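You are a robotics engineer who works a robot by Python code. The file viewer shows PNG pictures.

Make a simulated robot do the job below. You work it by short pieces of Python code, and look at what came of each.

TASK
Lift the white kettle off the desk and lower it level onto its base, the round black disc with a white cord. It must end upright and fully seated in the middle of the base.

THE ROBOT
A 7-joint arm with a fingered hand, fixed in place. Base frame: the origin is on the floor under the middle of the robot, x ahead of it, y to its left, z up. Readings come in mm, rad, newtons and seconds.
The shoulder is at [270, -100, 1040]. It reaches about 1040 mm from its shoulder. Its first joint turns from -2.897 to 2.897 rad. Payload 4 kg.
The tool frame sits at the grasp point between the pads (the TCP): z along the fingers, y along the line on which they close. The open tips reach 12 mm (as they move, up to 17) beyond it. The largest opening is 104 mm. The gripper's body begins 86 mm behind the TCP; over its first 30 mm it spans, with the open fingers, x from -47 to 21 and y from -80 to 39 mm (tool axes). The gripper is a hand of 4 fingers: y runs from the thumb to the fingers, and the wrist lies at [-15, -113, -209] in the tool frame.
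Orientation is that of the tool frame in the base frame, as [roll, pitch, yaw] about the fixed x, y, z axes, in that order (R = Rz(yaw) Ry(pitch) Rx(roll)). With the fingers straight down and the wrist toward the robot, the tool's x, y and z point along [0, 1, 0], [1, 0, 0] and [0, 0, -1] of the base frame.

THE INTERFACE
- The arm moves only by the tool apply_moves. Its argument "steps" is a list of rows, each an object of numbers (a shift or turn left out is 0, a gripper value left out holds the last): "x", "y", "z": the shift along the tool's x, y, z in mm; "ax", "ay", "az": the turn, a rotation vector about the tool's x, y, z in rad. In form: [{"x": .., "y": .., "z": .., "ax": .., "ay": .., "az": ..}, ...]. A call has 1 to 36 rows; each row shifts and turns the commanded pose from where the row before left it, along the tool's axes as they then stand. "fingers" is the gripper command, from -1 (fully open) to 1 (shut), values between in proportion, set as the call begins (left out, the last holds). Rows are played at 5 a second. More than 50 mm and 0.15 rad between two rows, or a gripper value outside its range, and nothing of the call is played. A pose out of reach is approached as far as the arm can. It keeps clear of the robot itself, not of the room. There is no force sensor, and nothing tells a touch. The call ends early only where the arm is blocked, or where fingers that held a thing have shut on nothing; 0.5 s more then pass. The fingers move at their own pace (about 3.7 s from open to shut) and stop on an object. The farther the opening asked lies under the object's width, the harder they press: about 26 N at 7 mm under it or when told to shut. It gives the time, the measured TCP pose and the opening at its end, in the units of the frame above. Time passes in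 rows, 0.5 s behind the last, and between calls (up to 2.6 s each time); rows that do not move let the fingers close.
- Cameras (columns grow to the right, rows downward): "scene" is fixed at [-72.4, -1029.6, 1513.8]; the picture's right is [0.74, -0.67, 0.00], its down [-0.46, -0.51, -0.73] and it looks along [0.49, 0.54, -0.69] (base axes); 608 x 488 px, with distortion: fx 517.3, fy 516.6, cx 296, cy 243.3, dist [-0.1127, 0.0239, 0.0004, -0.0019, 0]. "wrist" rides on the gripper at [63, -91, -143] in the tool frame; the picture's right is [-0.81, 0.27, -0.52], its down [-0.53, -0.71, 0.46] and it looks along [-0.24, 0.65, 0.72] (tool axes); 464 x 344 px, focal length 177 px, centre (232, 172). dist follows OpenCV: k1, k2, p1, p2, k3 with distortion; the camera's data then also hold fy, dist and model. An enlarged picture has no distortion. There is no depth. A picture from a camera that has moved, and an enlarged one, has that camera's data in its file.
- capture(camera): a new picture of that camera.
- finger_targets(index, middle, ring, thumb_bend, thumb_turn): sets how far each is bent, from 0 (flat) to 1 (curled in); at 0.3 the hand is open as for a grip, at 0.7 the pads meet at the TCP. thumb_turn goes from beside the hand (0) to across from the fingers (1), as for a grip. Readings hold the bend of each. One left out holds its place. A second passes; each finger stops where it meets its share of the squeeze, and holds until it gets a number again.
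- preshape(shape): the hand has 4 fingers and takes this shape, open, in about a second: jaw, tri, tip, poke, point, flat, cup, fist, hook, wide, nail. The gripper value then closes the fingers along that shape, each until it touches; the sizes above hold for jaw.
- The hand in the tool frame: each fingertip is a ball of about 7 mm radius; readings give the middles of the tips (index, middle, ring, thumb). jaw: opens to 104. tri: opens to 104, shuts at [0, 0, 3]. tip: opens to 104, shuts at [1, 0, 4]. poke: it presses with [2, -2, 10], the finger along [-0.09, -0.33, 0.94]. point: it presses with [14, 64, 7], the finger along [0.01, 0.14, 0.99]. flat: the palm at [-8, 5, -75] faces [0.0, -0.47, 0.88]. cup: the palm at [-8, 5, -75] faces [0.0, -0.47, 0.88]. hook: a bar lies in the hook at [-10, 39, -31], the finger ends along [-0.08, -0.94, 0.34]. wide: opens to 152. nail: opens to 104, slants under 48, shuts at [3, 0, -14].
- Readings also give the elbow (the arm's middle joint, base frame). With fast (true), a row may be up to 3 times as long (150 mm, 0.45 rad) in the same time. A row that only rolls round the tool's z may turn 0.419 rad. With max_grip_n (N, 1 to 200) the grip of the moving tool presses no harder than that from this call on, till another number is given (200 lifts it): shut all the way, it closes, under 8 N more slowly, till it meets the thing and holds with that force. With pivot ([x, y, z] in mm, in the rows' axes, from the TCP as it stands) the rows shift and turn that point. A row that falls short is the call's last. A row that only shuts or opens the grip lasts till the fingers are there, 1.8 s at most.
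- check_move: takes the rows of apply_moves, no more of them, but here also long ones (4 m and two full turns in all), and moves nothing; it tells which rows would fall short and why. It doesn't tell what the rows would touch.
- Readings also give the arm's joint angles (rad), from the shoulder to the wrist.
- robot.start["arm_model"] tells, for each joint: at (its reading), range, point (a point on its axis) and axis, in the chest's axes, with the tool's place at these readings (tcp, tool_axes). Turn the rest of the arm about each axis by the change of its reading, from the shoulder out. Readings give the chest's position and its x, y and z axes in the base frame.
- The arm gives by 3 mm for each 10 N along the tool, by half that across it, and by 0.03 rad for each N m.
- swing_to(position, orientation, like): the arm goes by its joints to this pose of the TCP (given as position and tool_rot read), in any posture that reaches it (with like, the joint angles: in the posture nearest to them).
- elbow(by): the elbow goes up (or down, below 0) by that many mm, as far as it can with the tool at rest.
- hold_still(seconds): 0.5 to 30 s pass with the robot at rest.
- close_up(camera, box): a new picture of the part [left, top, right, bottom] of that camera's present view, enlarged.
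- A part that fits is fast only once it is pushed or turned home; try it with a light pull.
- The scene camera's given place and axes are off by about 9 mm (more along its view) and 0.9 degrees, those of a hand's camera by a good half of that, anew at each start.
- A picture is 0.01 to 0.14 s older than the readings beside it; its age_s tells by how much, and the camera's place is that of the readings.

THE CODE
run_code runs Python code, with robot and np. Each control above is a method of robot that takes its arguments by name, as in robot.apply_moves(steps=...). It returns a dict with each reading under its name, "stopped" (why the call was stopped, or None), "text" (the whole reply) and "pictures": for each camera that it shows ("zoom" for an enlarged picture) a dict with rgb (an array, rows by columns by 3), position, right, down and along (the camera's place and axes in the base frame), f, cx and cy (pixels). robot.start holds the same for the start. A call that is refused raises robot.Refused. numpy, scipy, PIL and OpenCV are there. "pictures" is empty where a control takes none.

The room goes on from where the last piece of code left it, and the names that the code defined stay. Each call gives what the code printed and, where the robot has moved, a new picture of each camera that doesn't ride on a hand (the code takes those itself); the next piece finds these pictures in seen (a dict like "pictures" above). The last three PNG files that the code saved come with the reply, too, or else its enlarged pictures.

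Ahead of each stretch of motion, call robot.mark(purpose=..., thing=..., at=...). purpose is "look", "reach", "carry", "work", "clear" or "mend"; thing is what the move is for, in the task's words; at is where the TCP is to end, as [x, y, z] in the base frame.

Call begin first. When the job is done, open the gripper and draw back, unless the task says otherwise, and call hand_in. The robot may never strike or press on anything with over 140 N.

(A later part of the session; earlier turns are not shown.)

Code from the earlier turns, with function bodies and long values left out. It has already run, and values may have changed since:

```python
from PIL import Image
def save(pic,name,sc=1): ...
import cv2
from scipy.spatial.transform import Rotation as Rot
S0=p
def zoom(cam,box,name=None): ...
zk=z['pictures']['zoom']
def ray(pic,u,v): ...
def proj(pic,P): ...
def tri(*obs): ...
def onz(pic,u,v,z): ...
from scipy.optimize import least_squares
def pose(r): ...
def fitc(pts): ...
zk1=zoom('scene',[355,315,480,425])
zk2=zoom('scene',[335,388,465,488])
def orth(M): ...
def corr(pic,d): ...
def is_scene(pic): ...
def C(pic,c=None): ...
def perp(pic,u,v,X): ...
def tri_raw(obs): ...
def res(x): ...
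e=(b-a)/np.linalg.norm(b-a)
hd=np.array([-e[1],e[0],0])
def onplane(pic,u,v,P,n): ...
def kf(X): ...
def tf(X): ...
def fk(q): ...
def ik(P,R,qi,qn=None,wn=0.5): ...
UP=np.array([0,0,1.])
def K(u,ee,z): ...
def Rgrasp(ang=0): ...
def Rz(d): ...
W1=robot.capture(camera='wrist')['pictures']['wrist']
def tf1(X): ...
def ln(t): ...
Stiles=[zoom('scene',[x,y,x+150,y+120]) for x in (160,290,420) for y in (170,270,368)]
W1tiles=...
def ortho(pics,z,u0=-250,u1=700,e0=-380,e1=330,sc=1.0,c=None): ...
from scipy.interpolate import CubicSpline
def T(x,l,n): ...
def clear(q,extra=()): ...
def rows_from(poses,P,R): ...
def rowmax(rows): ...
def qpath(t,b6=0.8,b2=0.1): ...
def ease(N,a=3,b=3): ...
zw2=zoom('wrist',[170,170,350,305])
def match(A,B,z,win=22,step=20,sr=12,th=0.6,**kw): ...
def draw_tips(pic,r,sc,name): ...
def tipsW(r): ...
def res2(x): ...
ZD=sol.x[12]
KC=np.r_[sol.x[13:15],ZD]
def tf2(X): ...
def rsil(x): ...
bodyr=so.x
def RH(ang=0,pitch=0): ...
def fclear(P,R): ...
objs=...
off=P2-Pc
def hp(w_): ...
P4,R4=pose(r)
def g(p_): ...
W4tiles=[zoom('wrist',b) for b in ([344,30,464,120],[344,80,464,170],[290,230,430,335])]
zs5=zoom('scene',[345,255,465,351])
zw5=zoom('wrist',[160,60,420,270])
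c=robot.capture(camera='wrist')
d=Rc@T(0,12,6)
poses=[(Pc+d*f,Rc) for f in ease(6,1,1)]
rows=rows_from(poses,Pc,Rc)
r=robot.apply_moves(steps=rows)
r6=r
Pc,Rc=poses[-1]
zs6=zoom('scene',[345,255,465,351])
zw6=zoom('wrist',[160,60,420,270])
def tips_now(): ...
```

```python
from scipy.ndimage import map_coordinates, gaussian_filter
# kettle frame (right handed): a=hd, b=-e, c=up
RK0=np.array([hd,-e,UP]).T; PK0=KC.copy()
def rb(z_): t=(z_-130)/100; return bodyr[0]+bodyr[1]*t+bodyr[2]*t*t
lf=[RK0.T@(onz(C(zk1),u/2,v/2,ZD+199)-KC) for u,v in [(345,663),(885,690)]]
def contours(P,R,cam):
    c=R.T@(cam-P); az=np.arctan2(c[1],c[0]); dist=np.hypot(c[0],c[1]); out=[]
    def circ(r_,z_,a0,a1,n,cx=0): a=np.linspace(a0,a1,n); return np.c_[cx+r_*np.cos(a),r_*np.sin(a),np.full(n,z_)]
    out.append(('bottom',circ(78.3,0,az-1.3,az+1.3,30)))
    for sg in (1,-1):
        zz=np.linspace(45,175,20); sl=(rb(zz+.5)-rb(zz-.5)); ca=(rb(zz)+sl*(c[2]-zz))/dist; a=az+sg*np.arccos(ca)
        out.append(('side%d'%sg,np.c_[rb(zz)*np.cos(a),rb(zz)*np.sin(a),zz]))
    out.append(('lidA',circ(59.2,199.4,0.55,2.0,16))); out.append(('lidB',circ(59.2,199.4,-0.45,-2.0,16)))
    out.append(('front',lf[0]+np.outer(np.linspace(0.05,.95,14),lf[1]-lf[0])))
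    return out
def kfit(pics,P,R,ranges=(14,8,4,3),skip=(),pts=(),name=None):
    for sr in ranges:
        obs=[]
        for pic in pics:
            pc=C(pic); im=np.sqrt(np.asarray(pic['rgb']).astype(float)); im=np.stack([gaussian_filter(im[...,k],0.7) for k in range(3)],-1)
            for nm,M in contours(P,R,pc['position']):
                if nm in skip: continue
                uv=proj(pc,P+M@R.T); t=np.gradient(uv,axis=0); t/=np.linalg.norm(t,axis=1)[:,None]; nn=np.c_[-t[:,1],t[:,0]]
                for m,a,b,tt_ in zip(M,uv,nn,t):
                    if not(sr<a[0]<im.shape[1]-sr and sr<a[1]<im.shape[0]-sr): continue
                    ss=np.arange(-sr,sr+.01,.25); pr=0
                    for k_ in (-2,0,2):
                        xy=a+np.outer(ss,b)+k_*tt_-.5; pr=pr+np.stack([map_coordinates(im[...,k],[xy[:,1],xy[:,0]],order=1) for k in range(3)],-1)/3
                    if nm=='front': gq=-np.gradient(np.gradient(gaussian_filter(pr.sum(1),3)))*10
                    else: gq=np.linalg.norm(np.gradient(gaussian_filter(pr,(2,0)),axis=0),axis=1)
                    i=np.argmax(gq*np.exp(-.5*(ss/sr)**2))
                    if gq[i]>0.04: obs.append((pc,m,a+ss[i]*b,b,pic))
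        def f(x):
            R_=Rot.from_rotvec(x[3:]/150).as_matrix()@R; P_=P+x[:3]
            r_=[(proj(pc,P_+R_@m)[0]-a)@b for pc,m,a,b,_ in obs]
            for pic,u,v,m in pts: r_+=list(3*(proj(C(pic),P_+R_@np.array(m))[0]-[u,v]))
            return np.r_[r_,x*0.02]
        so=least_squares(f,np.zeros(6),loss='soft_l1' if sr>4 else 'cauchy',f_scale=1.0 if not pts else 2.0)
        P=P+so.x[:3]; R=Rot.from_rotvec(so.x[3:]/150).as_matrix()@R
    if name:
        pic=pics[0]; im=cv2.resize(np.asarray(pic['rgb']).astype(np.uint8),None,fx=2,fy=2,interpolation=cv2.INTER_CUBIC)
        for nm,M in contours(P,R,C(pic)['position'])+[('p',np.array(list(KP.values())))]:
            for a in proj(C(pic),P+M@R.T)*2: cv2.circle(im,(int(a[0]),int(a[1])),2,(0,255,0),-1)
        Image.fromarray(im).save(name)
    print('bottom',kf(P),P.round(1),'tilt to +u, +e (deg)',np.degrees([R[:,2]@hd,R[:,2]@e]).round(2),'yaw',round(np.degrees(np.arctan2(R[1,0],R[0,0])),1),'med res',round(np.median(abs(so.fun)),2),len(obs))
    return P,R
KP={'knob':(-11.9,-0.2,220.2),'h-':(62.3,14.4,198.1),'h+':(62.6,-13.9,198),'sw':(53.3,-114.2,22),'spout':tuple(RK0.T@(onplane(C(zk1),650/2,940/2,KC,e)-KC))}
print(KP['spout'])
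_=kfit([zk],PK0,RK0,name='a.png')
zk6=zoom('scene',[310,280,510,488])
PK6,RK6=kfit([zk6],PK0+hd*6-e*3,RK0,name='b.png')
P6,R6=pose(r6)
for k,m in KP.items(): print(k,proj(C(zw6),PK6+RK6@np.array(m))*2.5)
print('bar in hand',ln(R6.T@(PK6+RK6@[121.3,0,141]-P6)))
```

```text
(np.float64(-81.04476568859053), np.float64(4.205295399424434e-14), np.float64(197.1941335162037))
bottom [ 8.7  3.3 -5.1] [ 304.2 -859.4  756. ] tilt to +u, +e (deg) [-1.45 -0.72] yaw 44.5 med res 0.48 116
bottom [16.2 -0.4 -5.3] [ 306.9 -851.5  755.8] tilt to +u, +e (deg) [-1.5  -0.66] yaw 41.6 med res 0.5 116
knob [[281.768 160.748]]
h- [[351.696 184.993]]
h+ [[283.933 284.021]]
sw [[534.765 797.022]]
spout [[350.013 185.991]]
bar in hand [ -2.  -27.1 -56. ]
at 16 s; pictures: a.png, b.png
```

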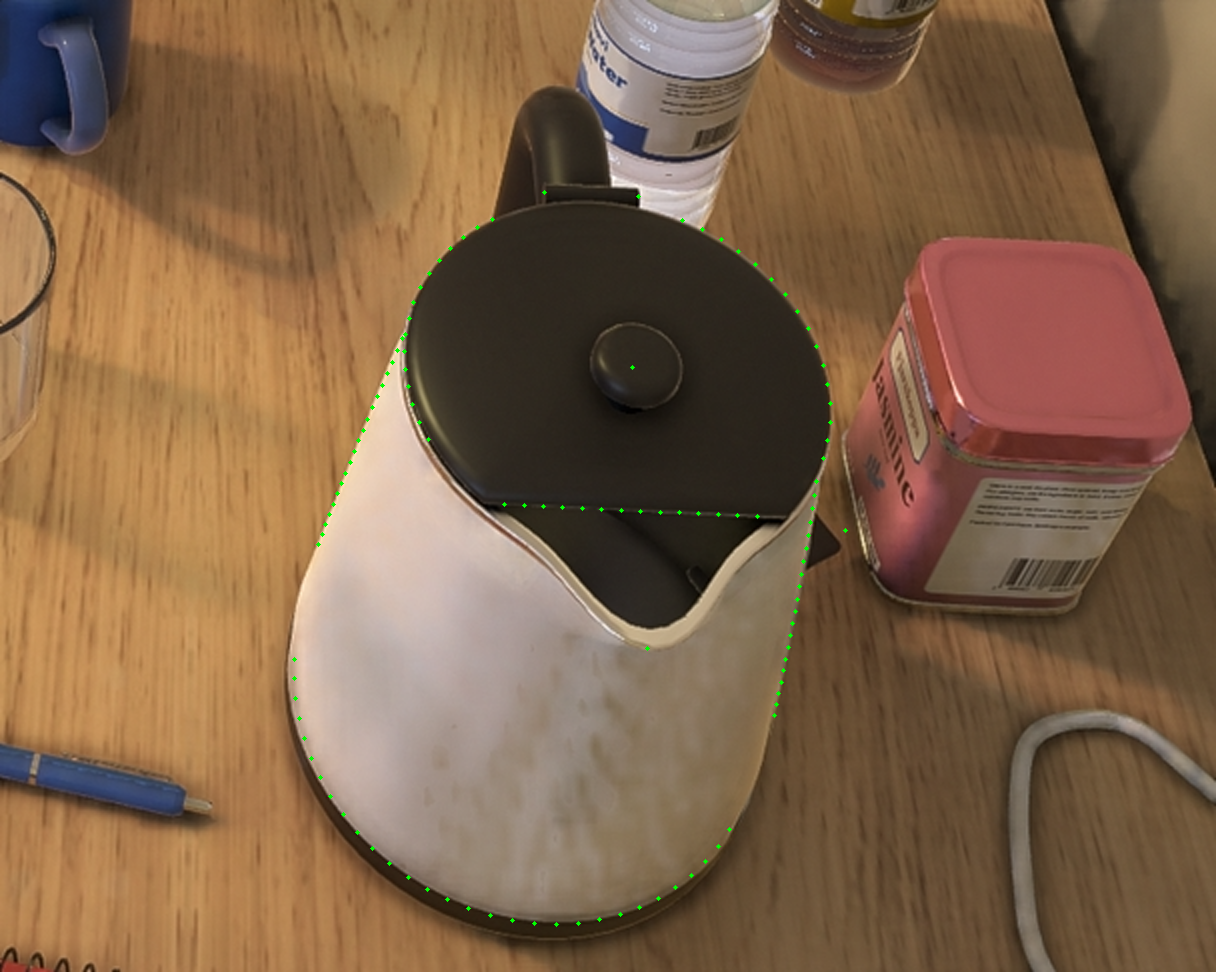

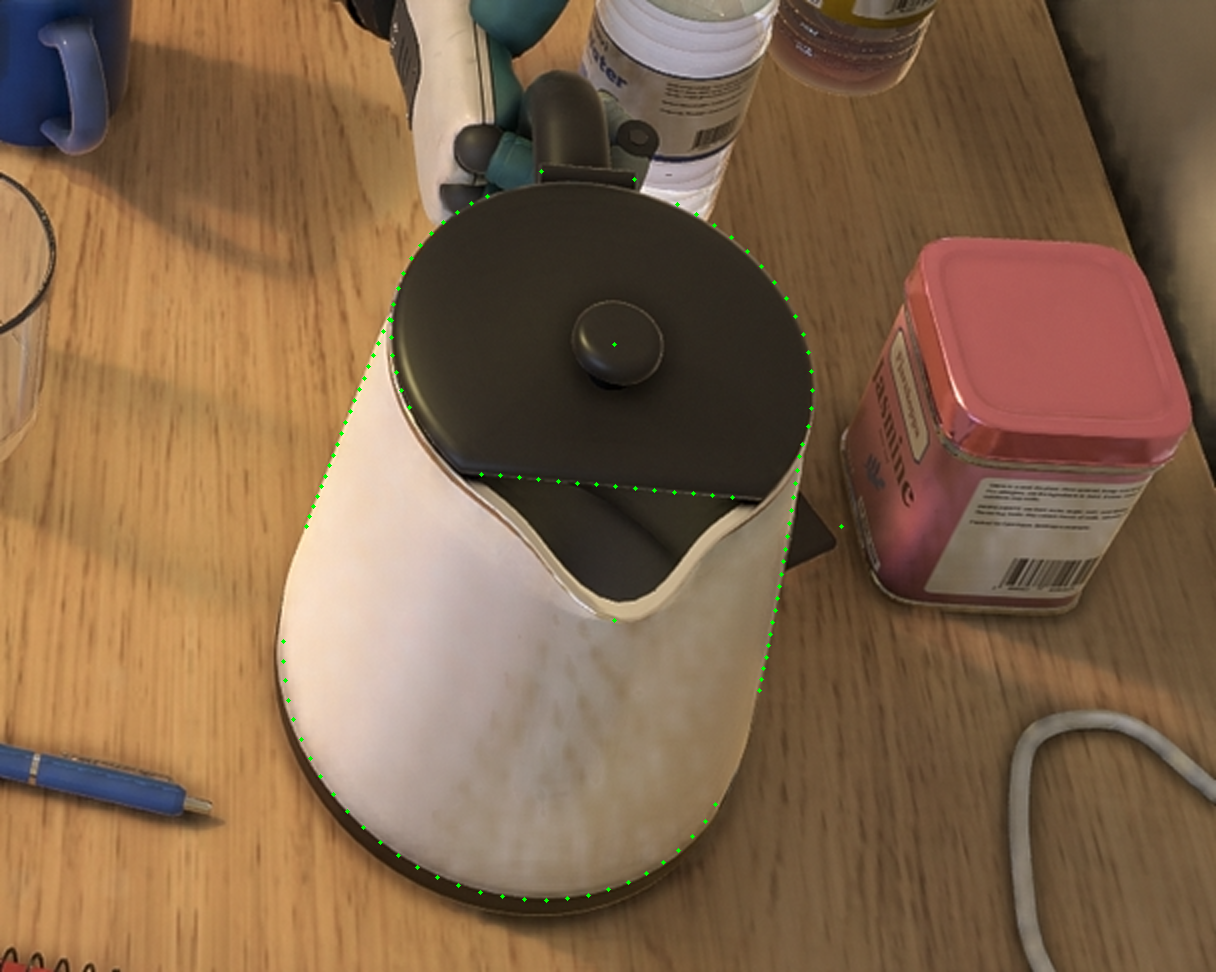

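```python
wo=[(zk2,u/2,v/2) for u,v in [(77,450),(113,570),(200,693),(330,803),(480,863),(620,879),(760,860),(870,806)]]+[(W1tiles[3],u/2,v/2) for u,v in [(303,100),(286,150),(284,210),(300,275),(335,338),(385,388)]]+[(zw2,u/3,v/3) for u,v in [(1030,720),(1090,655),(1140,565),(1166,480)]]
so=least_squares(lambda x:[np.linalg.norm(onz(C(a),u,v,ZD+x[0])[:2]-KC[:2])-x[1] for a,u,v in wo],[12,78]); print(so.x,so.fun); WE=so.x
_old=contours
def contours(P,R,cam):
    out=_old(P,R,cam); M=out[0][1].copy(); M[:,:2]*=WE[1]/78.3; M[:,2]=WE[0]; out[0]=('bottom',M); return out
_=kfit([zk],PK0,RK0,pts=[(zw2,280/3,52/3,KP['knob']),(zw2,657/3,875/3,KP['sw'])])
PK6,RK6=kfit([zk6],PK0+hd*8-e*3,RK0,pts=[(zw6,272/2.5,151/2.5,KP['knob']),(zw6,531/2.5,777/2.5,KP['sw'])])
print('bar in hand',ln(R6.T@(PK6+RK6@[121.3,0,141]-P6)))
d=UP*55-e*12
poses=[(Pc+UP*55*f-e*12*f*f,Rc) for f in ease(8,3,2)]
rows=rows_from(poses,Pc,Rc)
robot.mark(purpose='carry',thing='white kettle',at=[float(x) for x in (Pc+d+off).round()])
r=robot.apply_moves(steps=rows); print(r['text']); r7=r; Pc,Rc=poses[-1]
print([ln(t) for t in r['fingertips']]); P7,R7=pose(r); print(P7-Pc-off,Rot.from_matrix(R7@Rc.T).as_rotvec())
zk7=zoom('scene',[310,260,510,488]); save(zk7,'a.png',2)
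zw7=zoom('wrist',[160,60,420,270]); save(zw7,'zw5.png',2.5)
print(tips_now())
```

```text
[12.573 77.057] [ 0.898  1.03  -0.106 -0.254 -1.031 -1.199 -0.245  0.521  0.239 -1.135  0.357  1.776  1.714  0.86  -0.383 -0.791 -1.177 -1.073]
bottom [-0.  -0.1 -0.3] [ 295.6 -863.1  760.8] tilt to +u, +e (deg) [ 0.04 -0.07] yaw 44.8 med res 0.5 116
bottom [ 7.6 -3.5 -1.6] [ 298.5 -855.3  759.5] tilt to +u, +e (deg) [0.12 0.01] yaw 42.2 med res 0.49 116
bar in hand [ -1.8 -22.6 -58.8]
t: 18.5
position: [406.1, -824.4, 956.6]
tool_rot: [-0.668, -1.567, 2.528]
opening: 90.8
shape: fingers
bend: [0.96, 0.98, 0.98, 0.03, 0.13]
fingertips: [[10.7, -4.0, -53.0], [-8.4, -6.6, -55.8], [-23.2, -9.2, -59.4], [101.6, -54.5, -70.1]]
joint angles: [1.11, 0.878, -0.131, 1.906, -2.363, 1.241, -1.74]
elbow: [424.1, -415.9, 1277.9]
joints allow a turn about the tool's z of: [3.316, -3.491]
chest position: [271.3, -2.3, 1038.3]
chest axes: [[1.0, 0.0, -0.0016], [0.0, 1.0, 0.0028], [0.0016, -0.0028, 1.0]]
[array([ 10.7, -28.5, -44.9]), array([ -8.4, -32.1, -46.1]), array([-23.2, -36.1, -48.1]), array([101.6, -81.1, -36.2])]
[ 0.128 -0.978 -0.518] [-0.002 -0.003 -0.002]
[array([ 10.9, -28.4, -44.2]), array([ -8.1, -31.3, -45.6]), array([-23.1, -36.2, -49.2]), array([101.9, -80.8, -37.4])]
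at 19 s; pictures: scene, a.png, zw5.png
```

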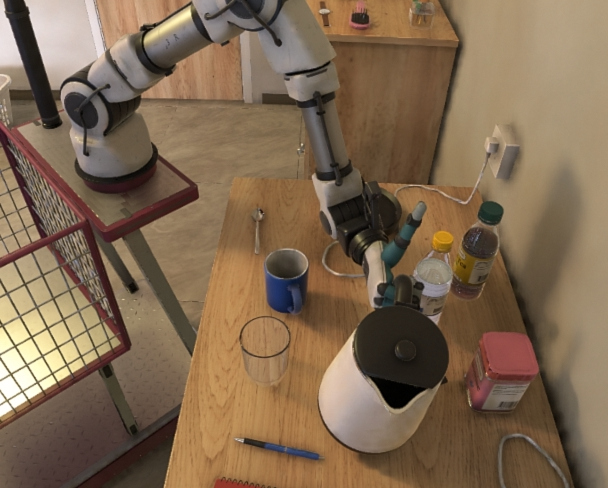

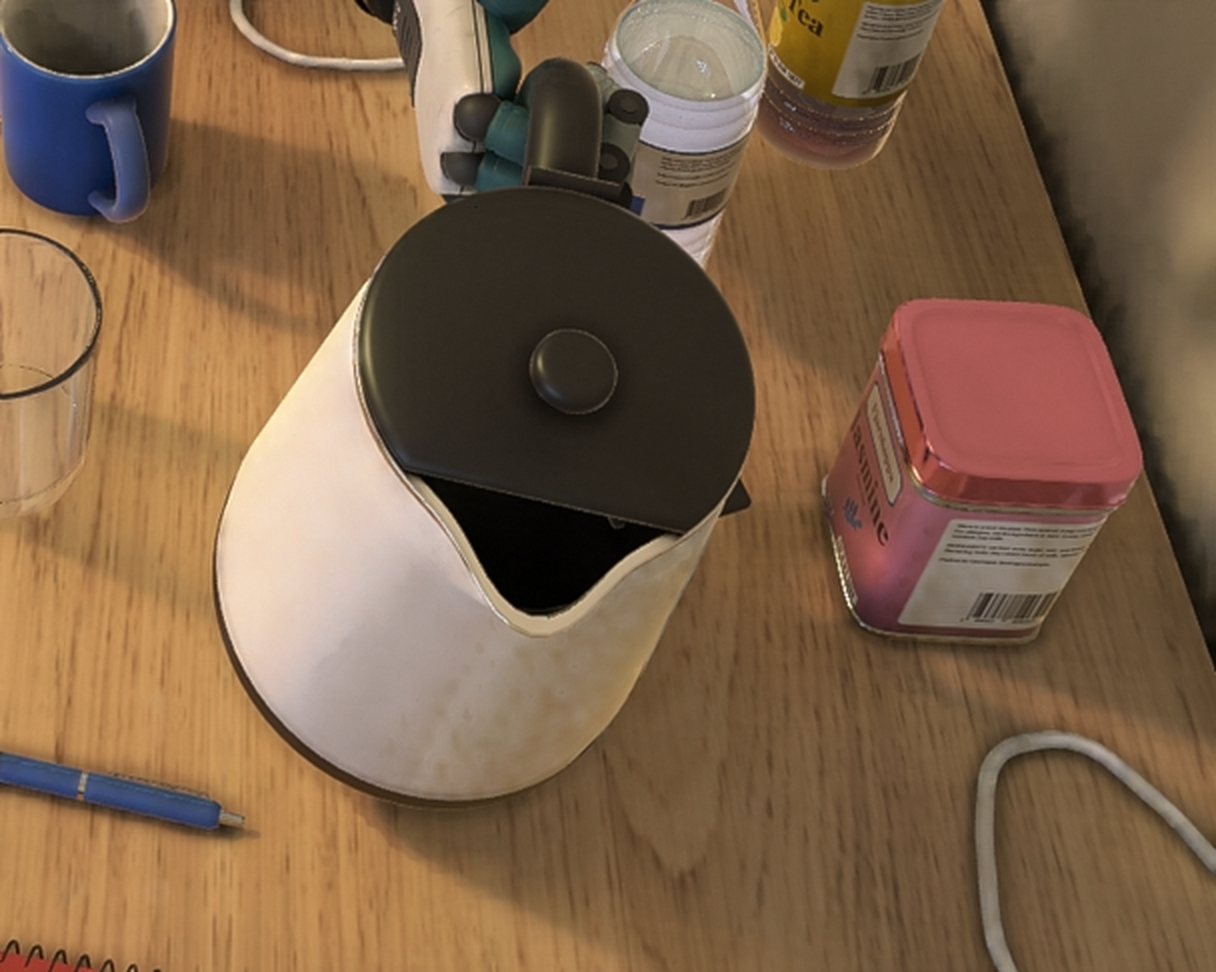

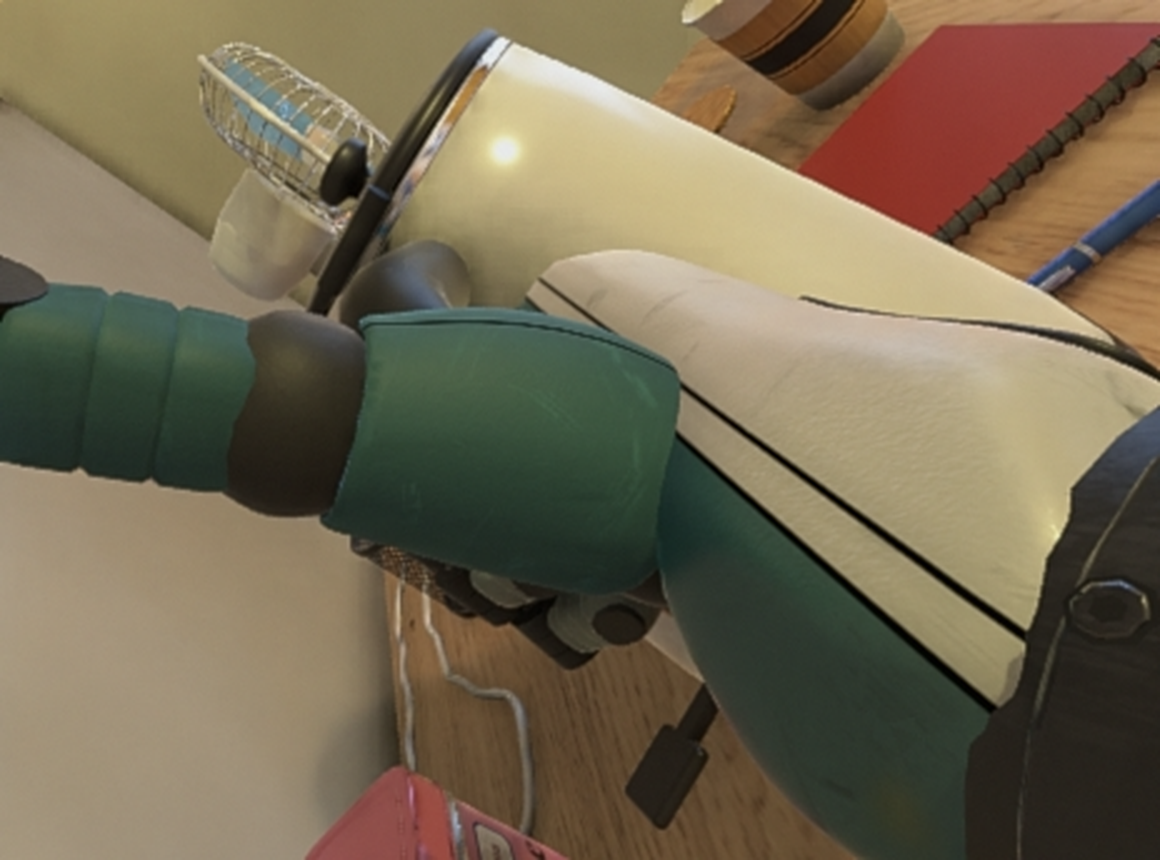

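```python
def pfit(pts,P,R):
    def f(x):
        R_=Rot.from_rotvec(x[3:]/150).as_matrix()@R
        return np.concatenate([perp(C(pic),u,v,P+x[:3]+R_@np.array(m)) for pic,u,v,m in pts]+[x*1e-3])
    so=least_squares(f,np.zeros(6)); print('pfit max res',abs(so.fun).max().round(2))
    return P+so.x[:3],Rot.from_rotvec(so.x[3:]/150).as_matrix()@R
pw=[(zw7,343/2.5,171/2.5,KP['knob']),(zw7,625/2.5,791/2.5,KP['sw'])]
pts=pw+[(zk7,573/2,370/2,KP['knob']),(zk7,533/2,636/2,KP['spout']),(zk7,750/2,504/2,KP['sw']),(zk7,527/2,175/2,KP['h-']),(zk7,617/2,194/2,KP['h+'])]
Pk,Rk=pfit(pts,PK6+UP*40,RK6)
PK7,RK7=kfit([zk7],Pk,Rk,ranges=(6,4,3),pts=pw,name='a.png')
print('bar in hand',ln(R7.T@(PK7+RK7@[121.3,0,141]-P7)))
a=np.linspace(0,6.28,60); print('lowest',((PK7+np.c_[78*np.cos(a),78*np.sin(a),0*a]@RK7.T)[:,2]-ZD).min())
zk7b=zoom('scene',[310,260,510,488]); print(cv2.phaseCorrelate(g(zk7)[100:400,120:380],g(zk7b)[100:400,120:380]))
```

```text
pfit max res 0.2
bottom [ 32.1 -40.4  36.9] [ 289.9 -811.9  798. ] tilt to +u, +e (deg) [-10.07   4.95] yaw 35.9 med res 0.49 116
bar in hand [ -0.5 -19.8 -60.1]
lowest 21.615478274548764
((-0.016653597845390777, -0.0007658734429867309), 0.9894174033270942)
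at 19 s; pictures: a.png
```

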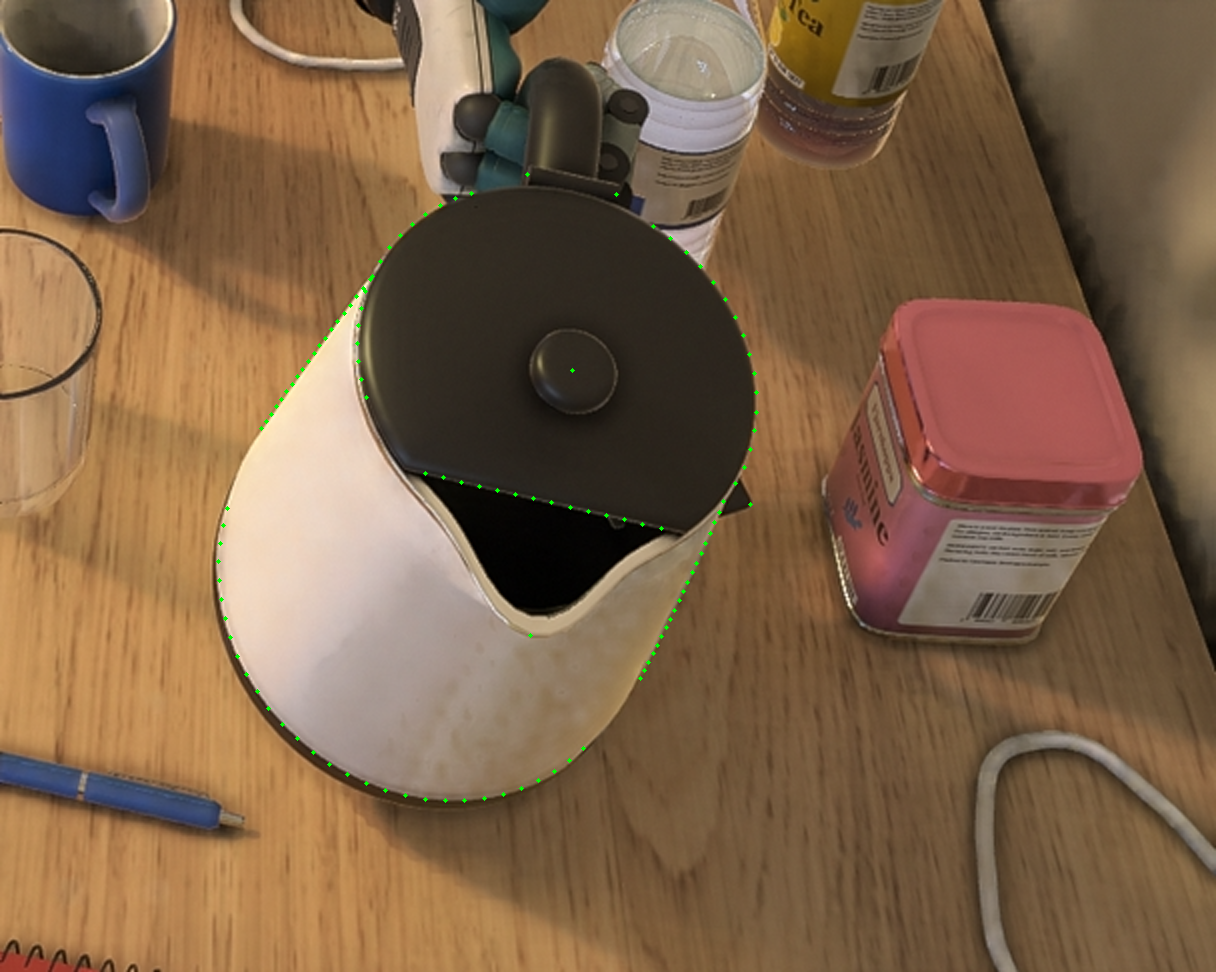

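```python
m4,_,_=match(Stiles,W4tiles,ZD,win=18,step=15,th=0.55); print(len(m4),np.array([m[1] for m in m4])[::4])
BC=np.array([646.2,-471.0,ZD]); print(kf(BC))
def level(R):
    ax=np.cross(R[:,2],UP); return Rot.from_rotvec(ax/np.linalg.norm(ax)*np.arcsin(np.linalg.norm(ax))).as_matrix()
Gp=RK7.T@(Pc-PK7); GR=RK7.T@Rc    # commanded tool pose in kettle frame
Lv=level(RK7)
for dy in (-10,0,10,20,30):
    Rk=Rz(dy)@Lv@RK7
    for back in (0,70):
        P=BC+UP*12+Rk@Gp; R=Rk@GR; P=P-R@T(0,0,back)
        q,er=ik(P+off,R,np.array([0.15,0.95,-0.1,2.0,-1.8,1.6,-1.7])); print(dy,back,q.round(2),round(er,1),fk(q)[2][[3,5]].round().tolist())
print('dresser',tri((C(S0),612/2,72/2),(C(S0),612/2,72/2+1e-3)) if False else '', tri((C(S0),916/2,80/2),(C(W1),620/2.5,12/2.5)), tri((C(S0),603/2,200/2),(C(W1),357/2.5,32/2.5)))
```

```text
14 [[660.   240.    -1.5    2.7    0.61]
 [675.   255.    -4.1    2.3    0.81]
 [690.   255.    -4.2    2.3    0.92]
 [765.   180.    -1.5    3.3    0.76]]
[525.1 -31.4   0. ]
-10 0 [ 0.24  1.14 -0.04  1.52 -1.41  1.84 -2.05] 0.0 [[659.0, -199.0, 1179.0], [858.0, -262.0, 863.0]]
-10 70 [ 0.18  1.09 -0.01  1.71 -1.31  1.86 -1.9 ] 0.0 [[658.0, -171.0, 1198.0], [817.0, -205.0, 857.0]]
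0 0 [ 0.19  1.09 -0.05  1.69 -1.49  1.76 -1.94] 0.0 [[656.0, -176.0, 1201.0], [818.0, -228.0, 863.0]]
0 70 [ 0.13  1.05 -0.03  1.88 -1.4   1.78 -1.78] 0.0 [[653.0, -153.0, 1216.0], [769.0, -179.0, 857.0]]
10 0 [ 0.14  1.04 -0.07  1.86 -1.6   1.7  -1.81] 0.0 [[651.0, -158.0, 1218.0], [774.0, -202.0, 863.0]]
10 70 [ 0.09  1.02 -0.05  2.05 -1.52  1.73 -1.65] 0.0 [[649.0, -139.0, 1228.0], [716.0, -162.0, 857.0]]
20 0 [ 0.11  1.01 -0.09  2.02 -1.73  1.68 -1.67] 0.0 [[647.0, -144.0, 1231.0], [725.0, -184.0, 863.0]]
20 70 [ 0.07  1.   -0.07  2.2  -1.67  1.72 -1.5 ] 0.0 [[647.0, -131.0, 1234.0], [662.0, -154.0, 857.0]]
30 0 [ 0.09  0.99 -0.1   2.17 -1.88  1.69 -1.53] 0.0 [[644.0, -138.0, 1238.0], [674.0, -174.0, 863.0]]
30 70 [ 0.08  1.01 -0.09  2.34 -1.83  1.75 -1.34] 0.0 [[647.0, -134.0, 1232.0], [607.0, -156.0, 857.0]]
dresser  (array([1262.4, -266.5,  950.2]), [4.9, 4.9]) (array([1071. ,  182.8,  637.1]), [1.8, 1.8])
at 19 s; pictures: none, as the robot has not moved
```

```python
k0=kf(PK7)
# u,e,z,level fraction,yaw
wp=np.array([[k0[0],k0[1],k0[2],0,0],[22,-52,100,0.85,2],[70,-90,142,1,8],[170,-108,150,1,13],[290,-104,150,1,15],[420,-68,135,1,15],[505,-38,100,1,15],[525.1,-31.4,55,1,15]])
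dd=np.r_[0,np.cumsum(np.linalg.norm(np.diff(wp[:,:3],axis=0),axis=1))]; dd[1:]+=25
sp=CubicSpline(dd/dd[-1],wp,bc_type='natural'); lv=Rot.from_matrix(Lv).as_rotvec()
a=np.linspace(0,6.28,40)
Kpts=np.vstack([np.c_[max(rb(z_),0)*np.cos(a),rb(z_)*np.sin(a),0*a+z_] for z_ in (0,50,100,150,195)]+[[[53,-114,20],[72,-103,20],[135,0,60],[120,0,35]]])
def kclear(P,R):
    X=P+Kpts@R.T
    return {nm:round(np.min(np.hypot(np.maximum(np.linalg.norm(X[:,:2]-c[:2],axis=1)-rr,0),np.maximum(X[:,2]-ZD-h,0)))) for nm,(c,rr,h) in objs.items()}
poses=[]; q=np.array(r7['joint angles'])
for f in ease(32,4,6):
    w_=sp(f); Rk=Rz(w_[4])@Rot.from_rotvec(lv*min(w_[3],1)).as_matrix()@RK7; Pk=K(*w_[:3])
    P=Pk+Rk@Gp; R=Rk@GR; poses.append((P,R)); q,er=ik(P+off,R,q,np.r_[q[:2],-0.1,q[3:]])
    print(w_.round(1),q.round(2),min((v,k) for k,v in kclear(Pk,Rk).items()),min((round(v),k) for k,v in clear(q).items()))
rows=rows_from(poses,Pc,Rc); print(rowmax(rows)); print(robot.check_move(steps=rows)['text'])
```

```text
[ 30.6 -40.4  40.4   0.1   0. ] [ 1.12  0.88 -0.12  1.9  -2.36  1.25 -1.76] (30, 'tin') (40, 'water')
[ 27.6 -40.4  47.4   0.2   0.1] [ 1.12  0.88 -0.12  1.9  -2.37  1.28 -1.75] (31, 'tin') (42, 'water')
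[ 23.5 -40.8  58.    0.3   0.2] [ 1.12  0.87 -0.12  1.91 -2.38  1.31 -1.75] (32, 'tin') (44, 'water')
[ 19.7 -42.3  71.9   0.5   0.5] [ 1.12  0.86 -0.12  1.93 -2.4   1.35 -1.74] (35, 'tin') (48, 'mug')
[ 19.1 -46.9  89.2   0.7   1.2] [ 1.12  0.84 -0.12  1.97 -2.43  1.4  -1.72] (40, 'tin') (49, 'mug')
[ 25.1 -55.9 106.2   0.9   2.6] [ 1.13  0.8  -0.12  2.03 -2.46  1.45 -1.7 ] (45, 'glass') (53, 'mug')
[ 38.2 -68.7 122.2   1.    4.5] [ 1.12  0.75 -0.12  2.12 -2.5   1.49 -1.67] (35, 'glass') (63, 'mug')
[ 56.6 -82.4 135.6   1.    6.7] [ 1.12  0.69 -0.11  2.21 -2.53  1.53 -1.65] (36, 'glass') (76, 'mug')
[ 78.1 -93.7 144.8   1.    8.7] [ 1.11  0.64 -0.1   2.29 -2.55  1.56 -1.64] (45, 'glass') (91, 'mug')
[ 101.4 -101.   149.5    1.    10.2] [ 1.08  0.61 -0.09  2.35 -2.55  1.59 -1.63] (46, 'water') (105, 'mug')
[ 125.8 -105.1  150.9    1.    11.5] [ 1.05  0.6  -0.07  2.4  -2.53  1.63 -1.62] (37, 'water') (106, 'water')
[ 151.  -107.2  150.5    1.    12.4] [ 1.    0.59 -0.06  2.44 -2.49  1.65 -1.61] (30, 'water') (108, 'water')
[ 176.3 -108.2  149.9    1.    13.2] [ 0.94  0.58 -0.05  2.46 -2.44  1.68 -1.61] (33, 'water') (113, 'water')
[ 201.5 -108.8  149.8    1.    13.8] [ 0.88  0.58 -0.04  2.48 -2.38  1.7  -1.6 ] (45, 'water') (121, 'water')
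[ 226.5 -108.7  150.1    1.    14.3] [ 0.82  0.57 -0.04  2.5  -2.32  1.71 -1.6 ] (54, 'mug') (131, 'water')
[ 251.2 -107.8  150.4    1.    14.6] [ 0.75  0.57 -0.03  2.5  -2.25  1.71 -1.61] (54, 'mug') (143, 'water')
[ 275.6 -105.8  150.3    1.    14.9] [ 0.68  0.57 -0.03  2.5  -2.19  1.71 -1.62] (54, 'mug') (156, 'water')
[ 299.5 -102.5  149.6    1.    15.1] [ 0.61  0.58 -0.03  2.48 -2.12  1.71 -1.63] (54, 'mug') (169, 'water')
[323.  -97.8 148.1   1.   15.1] [ 0.54  0.59 -0.03  2.46 -2.06  1.71 -1.64] (52, 'mug') (183, 'water')
[346.4 -91.9 145.7   1.   15.1] [ 0.48  0.6  -0.04  2.42 -2.    1.7  -1.66] (50, 'mug') (197, 'water')
[369.8 -84.9 142.8   1.   15.1] [ 0.42  0.62 -0.04  2.38 -1.95  1.7  -1.69] (51, 'mug') (212, 'water')
[393.6 -77.1 139.3   1.   15. ] [ 0.36  0.64 -0.04  2.34 -1.9   1.69 -1.71] (61, 'mug') (226, 'tea')
[417.9 -68.7 135.4   1.   15. ] [ 0.31  0.67 -0.05  2.29 -1.85  1.69 -1.74] (77, 'mug') (234, 'tea')
[442.8 -60.  130.8   1.   15. ] [ 0.27  0.69 -0.05  2.23 -1.81  1.69 -1.78] (98, 'mug') (243, 'tea')
[466.8 -51.4 124.5   1.   15. ] [ 0.22  0.72 -0.06  2.17 -1.78  1.69 -1.8 ] (120, 'mug') (254, 'tea')
[488.2 -43.9 114.7   1.   15. ] [ 0.19  0.76 -0.06  2.11 -1.74  1.68 -1.82] (141, 'mug') (264, 'tea')
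[503.  -38.7 102.3   1.   15. ] [ 0.16  0.8  -0.07  2.07 -1.72  1.68 -1.83] (155, 'mug') (271, 'tea')
[512.3 -35.5  88.6   1.   15. ] [ 0.14  0.84 -0.08  2.04 -1.7   1.68 -1.82] (164, 'mug') (276, 'tea')
[518.  -33.7  75.8   1.   15. ] [ 0.13  0.88 -0.08  2.02 -1.69  1.68 -1.81] (170, 'mug') (279, 'tea')
[521.7 -32.5  65.5   1.   15. ] [ 0.12  0.9  -0.09  2.   -1.68  1.68 -1.8 ] (174, 'mug') (281, 'tea')
[524.  -31.8  58.5   1.   15. ] [ 0.12  0.92 -0.09  1.99 -1.67  1.68 -1.8 ] (176, 'mug') (283, 'tea')
[525.1 -31.4  55.    1.   15. ] [ 0.11  0.93 -0.09  1.98 -1.67  1.67 -1.8 ] (177, 'mug') (283, 'tea')
(np.float64(31.153298916454325), np.float64(0.04382379692906493))
every row is in reach
fingertips at the last pose, as now bent (base frame): [[739.0, -373.0, 969.0], [739.0, -374.0, 950.0], [739.0, -371.0, 934.0], [773.0, -315.0, 1050.0]]
at 19 s; pictures: scene
```

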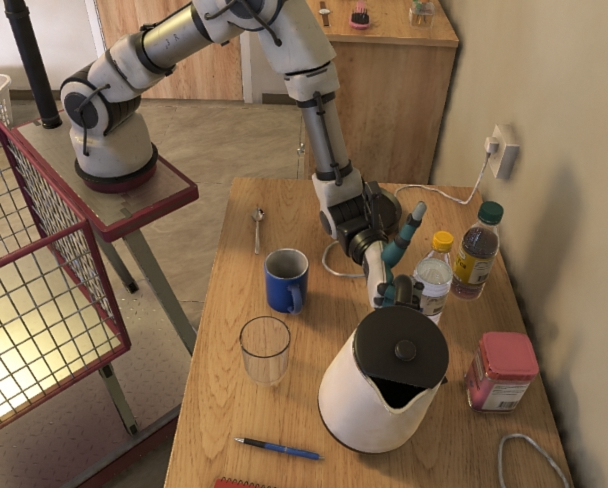

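```python
wp=np.array([[k0[0],k0[1],k0[2],0,0],[20,-48,110,0.85,2],[65,-86,160,1,8],[170,-106,168,1,13],[290,-100,165,1,15],[420,-66,148,1,15],[505,-38,108,1,15],[525.1,-31.4,62,1,15]])
dd=np.r_[0,np.cumsum(np.linalg.norm(np.diff(wp[:,:3],axis=0),axis=1))]; dd[1:]+=25
sp=CubicSpline(dd/dd[-1],wp,bc_type='natural')
poses=[]; q=np.array(r7['joint angles']); mc=[]
for f in ease(34,4,6):
    w_=sp(f); Rk=Rz(w_[4])@Rot.from_rotvec(lv*min(w_[3],1)).as_matrix()@RK7; Pk=K(*w_[:3])
    P=Pk+Rk@Gp; R=Rk@GR; poses.append((P,R)); q,er=ik(P+off,R,q,np.r_[q[:2],-0.1,q[3:]])
    mc.append(min(min(kclear(Pk,Rk).values()),min(clear(q).values())))
rows=rows_from(poses,Pc,Rc); t=robot.check_move(steps=rows)['text']; print(min(mc),t)
assert min(mc)>25 and t.startswith('every row')
robot.mark(purpose='carry',thing='white kettle',at=[float(x) for x in (P+off).round()])
r=robot.apply_moves(steps=rows); print(r['text']); r8=r; Pc,Rc=poses[-1]
print([ln(t) for t in r['fingertips']]); P8,R8=pose(r); print(P8-Pc-off,Rot.from_matrix(R8@Rc.T).as_rotvec())
zk8=zoom('scene',[290,75,450,250]); save(zk8,'a.png',2)
zw8=zoom('wrist',[160,60,420,270]); save(zw8,'zw5.png',2.5)
W8=robot.capture(camera='wrist')['pictures']['wrist']; save(W8,'b.png',2.5)
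```

```text
29 every row is in reach
fingertips at the last pose, as now bent (base frame): [[739.0, -373.0, 976.0], [739.0, -374.0, 957.0], [739.0, -371.0, 941.0], [774.0, -315.0, 1057.0]]
t: 25.8
position: [761.8, -420.8, 975.1]
tool_rot: [0.699, -1.367, 1.428]
opening: 88.6
shape: fingers
bend: [0.98, 1.0, 1.0, 0.03, 0.13]
fingertips: [[12.5, -7.0, -54.9], [-11.5, -8.5, -57.9], [-24.9, -9.6, -63.3], [102.9, -54.4, -70.8]]
joint angles: [0.166, 0.901, -0.024, 2.005, -1.705, 1.728, -1.815]
elbow: [624.5, -158.9, 1270.2]
joints allow a turn about the tool's z of: [2.269, -3.142]
chest position: [271.1, -0.5, 1038.1]
chest axes: [[1.0, 0.0001, -0.0019], [-0.0001, 1.0, 0.001], [0.0019, -0.001, 1.0]]
[array([ 12.5, -32. , -45.1]), array([-11.5, -34.8, -47.1]), array([-24.9, -38.3, -51.3]), array([102.9, -81.3, -36.8])]
[-1.827  0.884  1.1  ] [-0.005  0.016  0.002]
at 26 s; pictures: scene, a.png, zw5.png, b.png
```

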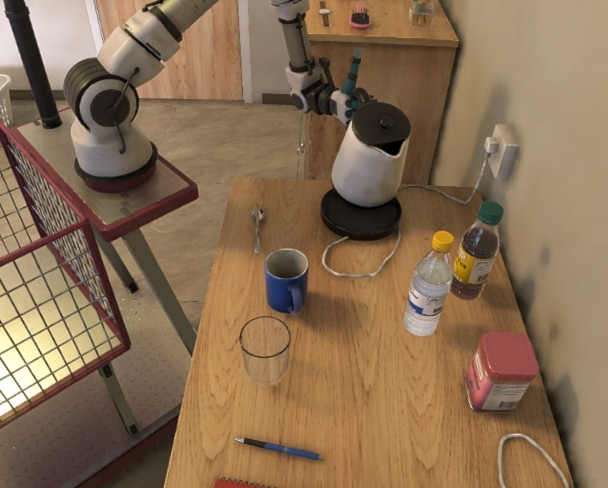

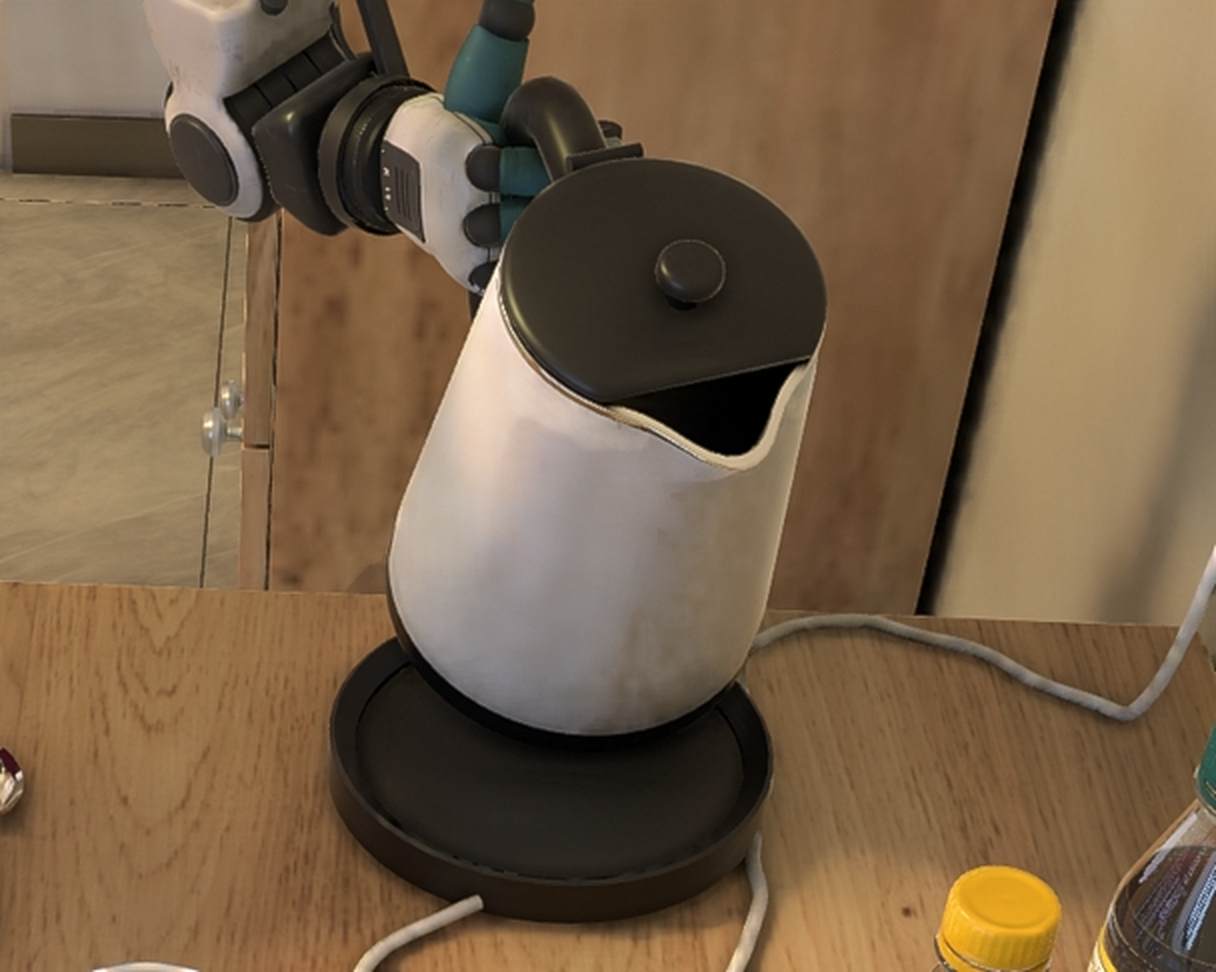

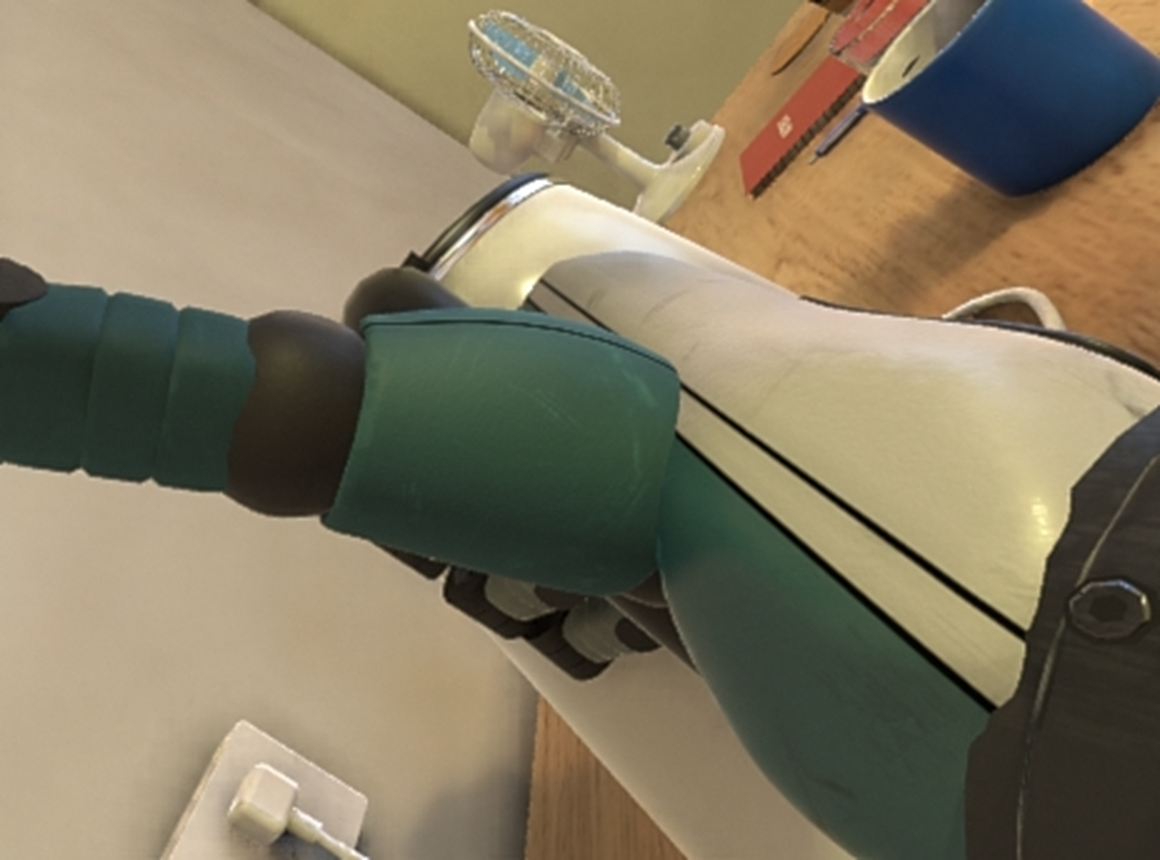

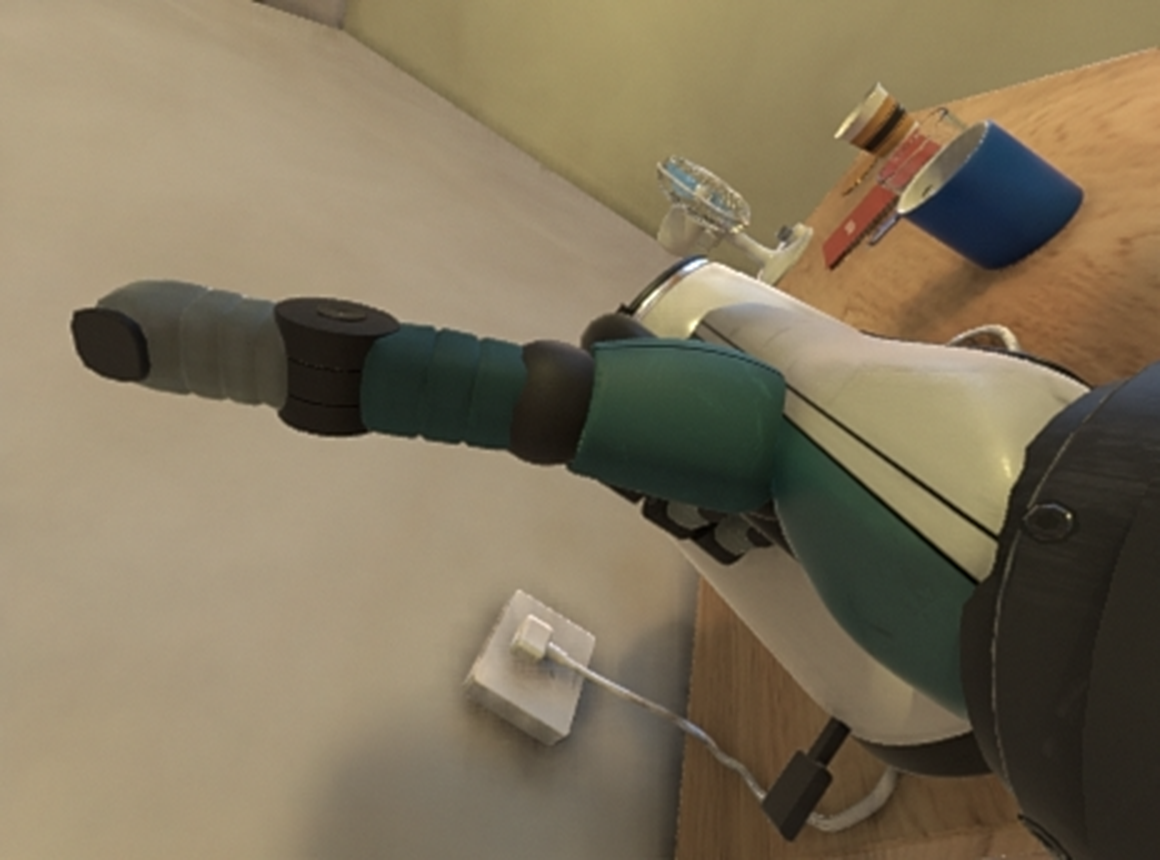

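```python
zw8b=zoom('wrist',[255,205,425,340]); save(zw8b,'b.png',2.5)
pw=[(W8,761/2.5,804/2.5,KP['sw'])]
pts=pw+[(zk8,690/2,270/2,KP['knob']),(zk8,744/2,469/2,KP['spout']),(zk8,570/2,164/2,KP['h-']),(zk8,640/2,150/2,KP['h+']),(zw8,417/2.5,258/2.5,KP['h-'])]
Pk8,Rk8=pfit(pts,Pk,Rk)
PK8,RK8=kfit([zk8],Pk8,Rk8,ranges=(6,4,3),pts=pw,name='a.png')
print('bar in hand',ln(R8.T@(PK8+RK8@[121.3,0,141]-P8)))
print('kettle axes in hand',[ln(100*R8.T@RK8[:,i]) for i in (0,2)],[ln(100*R7.T@RK7[:,i]) for i in (0,2)])
a=np.linspace(0,6.28,60); print('lowest',((PK8+np.c_[78*np.cos(a),78*np.sin(a),0*a]@RK8.T)[:,2]-ZD).min())
zk8b=zoom('scene',[290,75,450,250]); print(cv2.phaseCorrelate(g(zk8)[90:360,210:400],g(zk8b)[90:360,210:400]))
def overlay(pic,P,R,sc,name):
    im=cv2.resize(np.asarray(pic['rgb']).astype(np.uint8),None,fx=sc,fy=sc,interpolation=cv2.INTER_CUBIC)
    cs=contours(P,R,C(pic)['position'])+[_old(P,R,C(pic)['position'])[0],('p',np.array(list(KP.values())))]
    for nm,M in cs:
        for a in proj(C(pic),P+M@R.T)*sc: cv2.circle(im,(int(a[0]),int(a[1])),2,(0,255,0),-1)
    a=np.linspace(0,6.28,90)
    for a in proj(C(pic),BC+np.c_[90*np.cos(a),90*np.sin(a),0*a+19.3])*sc: cv2.circle(im,(int(a[0]),int(a[1])),2,(255,0,0),-1)
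    Image.fromarray(im).save(name)
overlay(zoom('wrist',[200,90,464,344]),PK8,RK8,3,'c.png')
```

```text
pfit max res 0.63
bottom [597.9 -21.6  38. ] [ 704.8 -426.7  799.1] tilt to +u, +e (deg) [-19.32   3.07] yaw 64.3 med res 0.28 116
bar in hand [  8.  -31.9 -59.9]
kettle axes in hand [array([ 51.1, -85.9,  -3.8]), array([85.9, 51. ,  3.2])] [array([ 16. , -97.5,  15.1]), array([98. , 17.5,  9. ])]
lowest 11.379321970411183
((0.004873335720660066, 0.008622106265676166), 0.9846722960472107)
at 26 s; pictures: b.png, a.png, c.png
```

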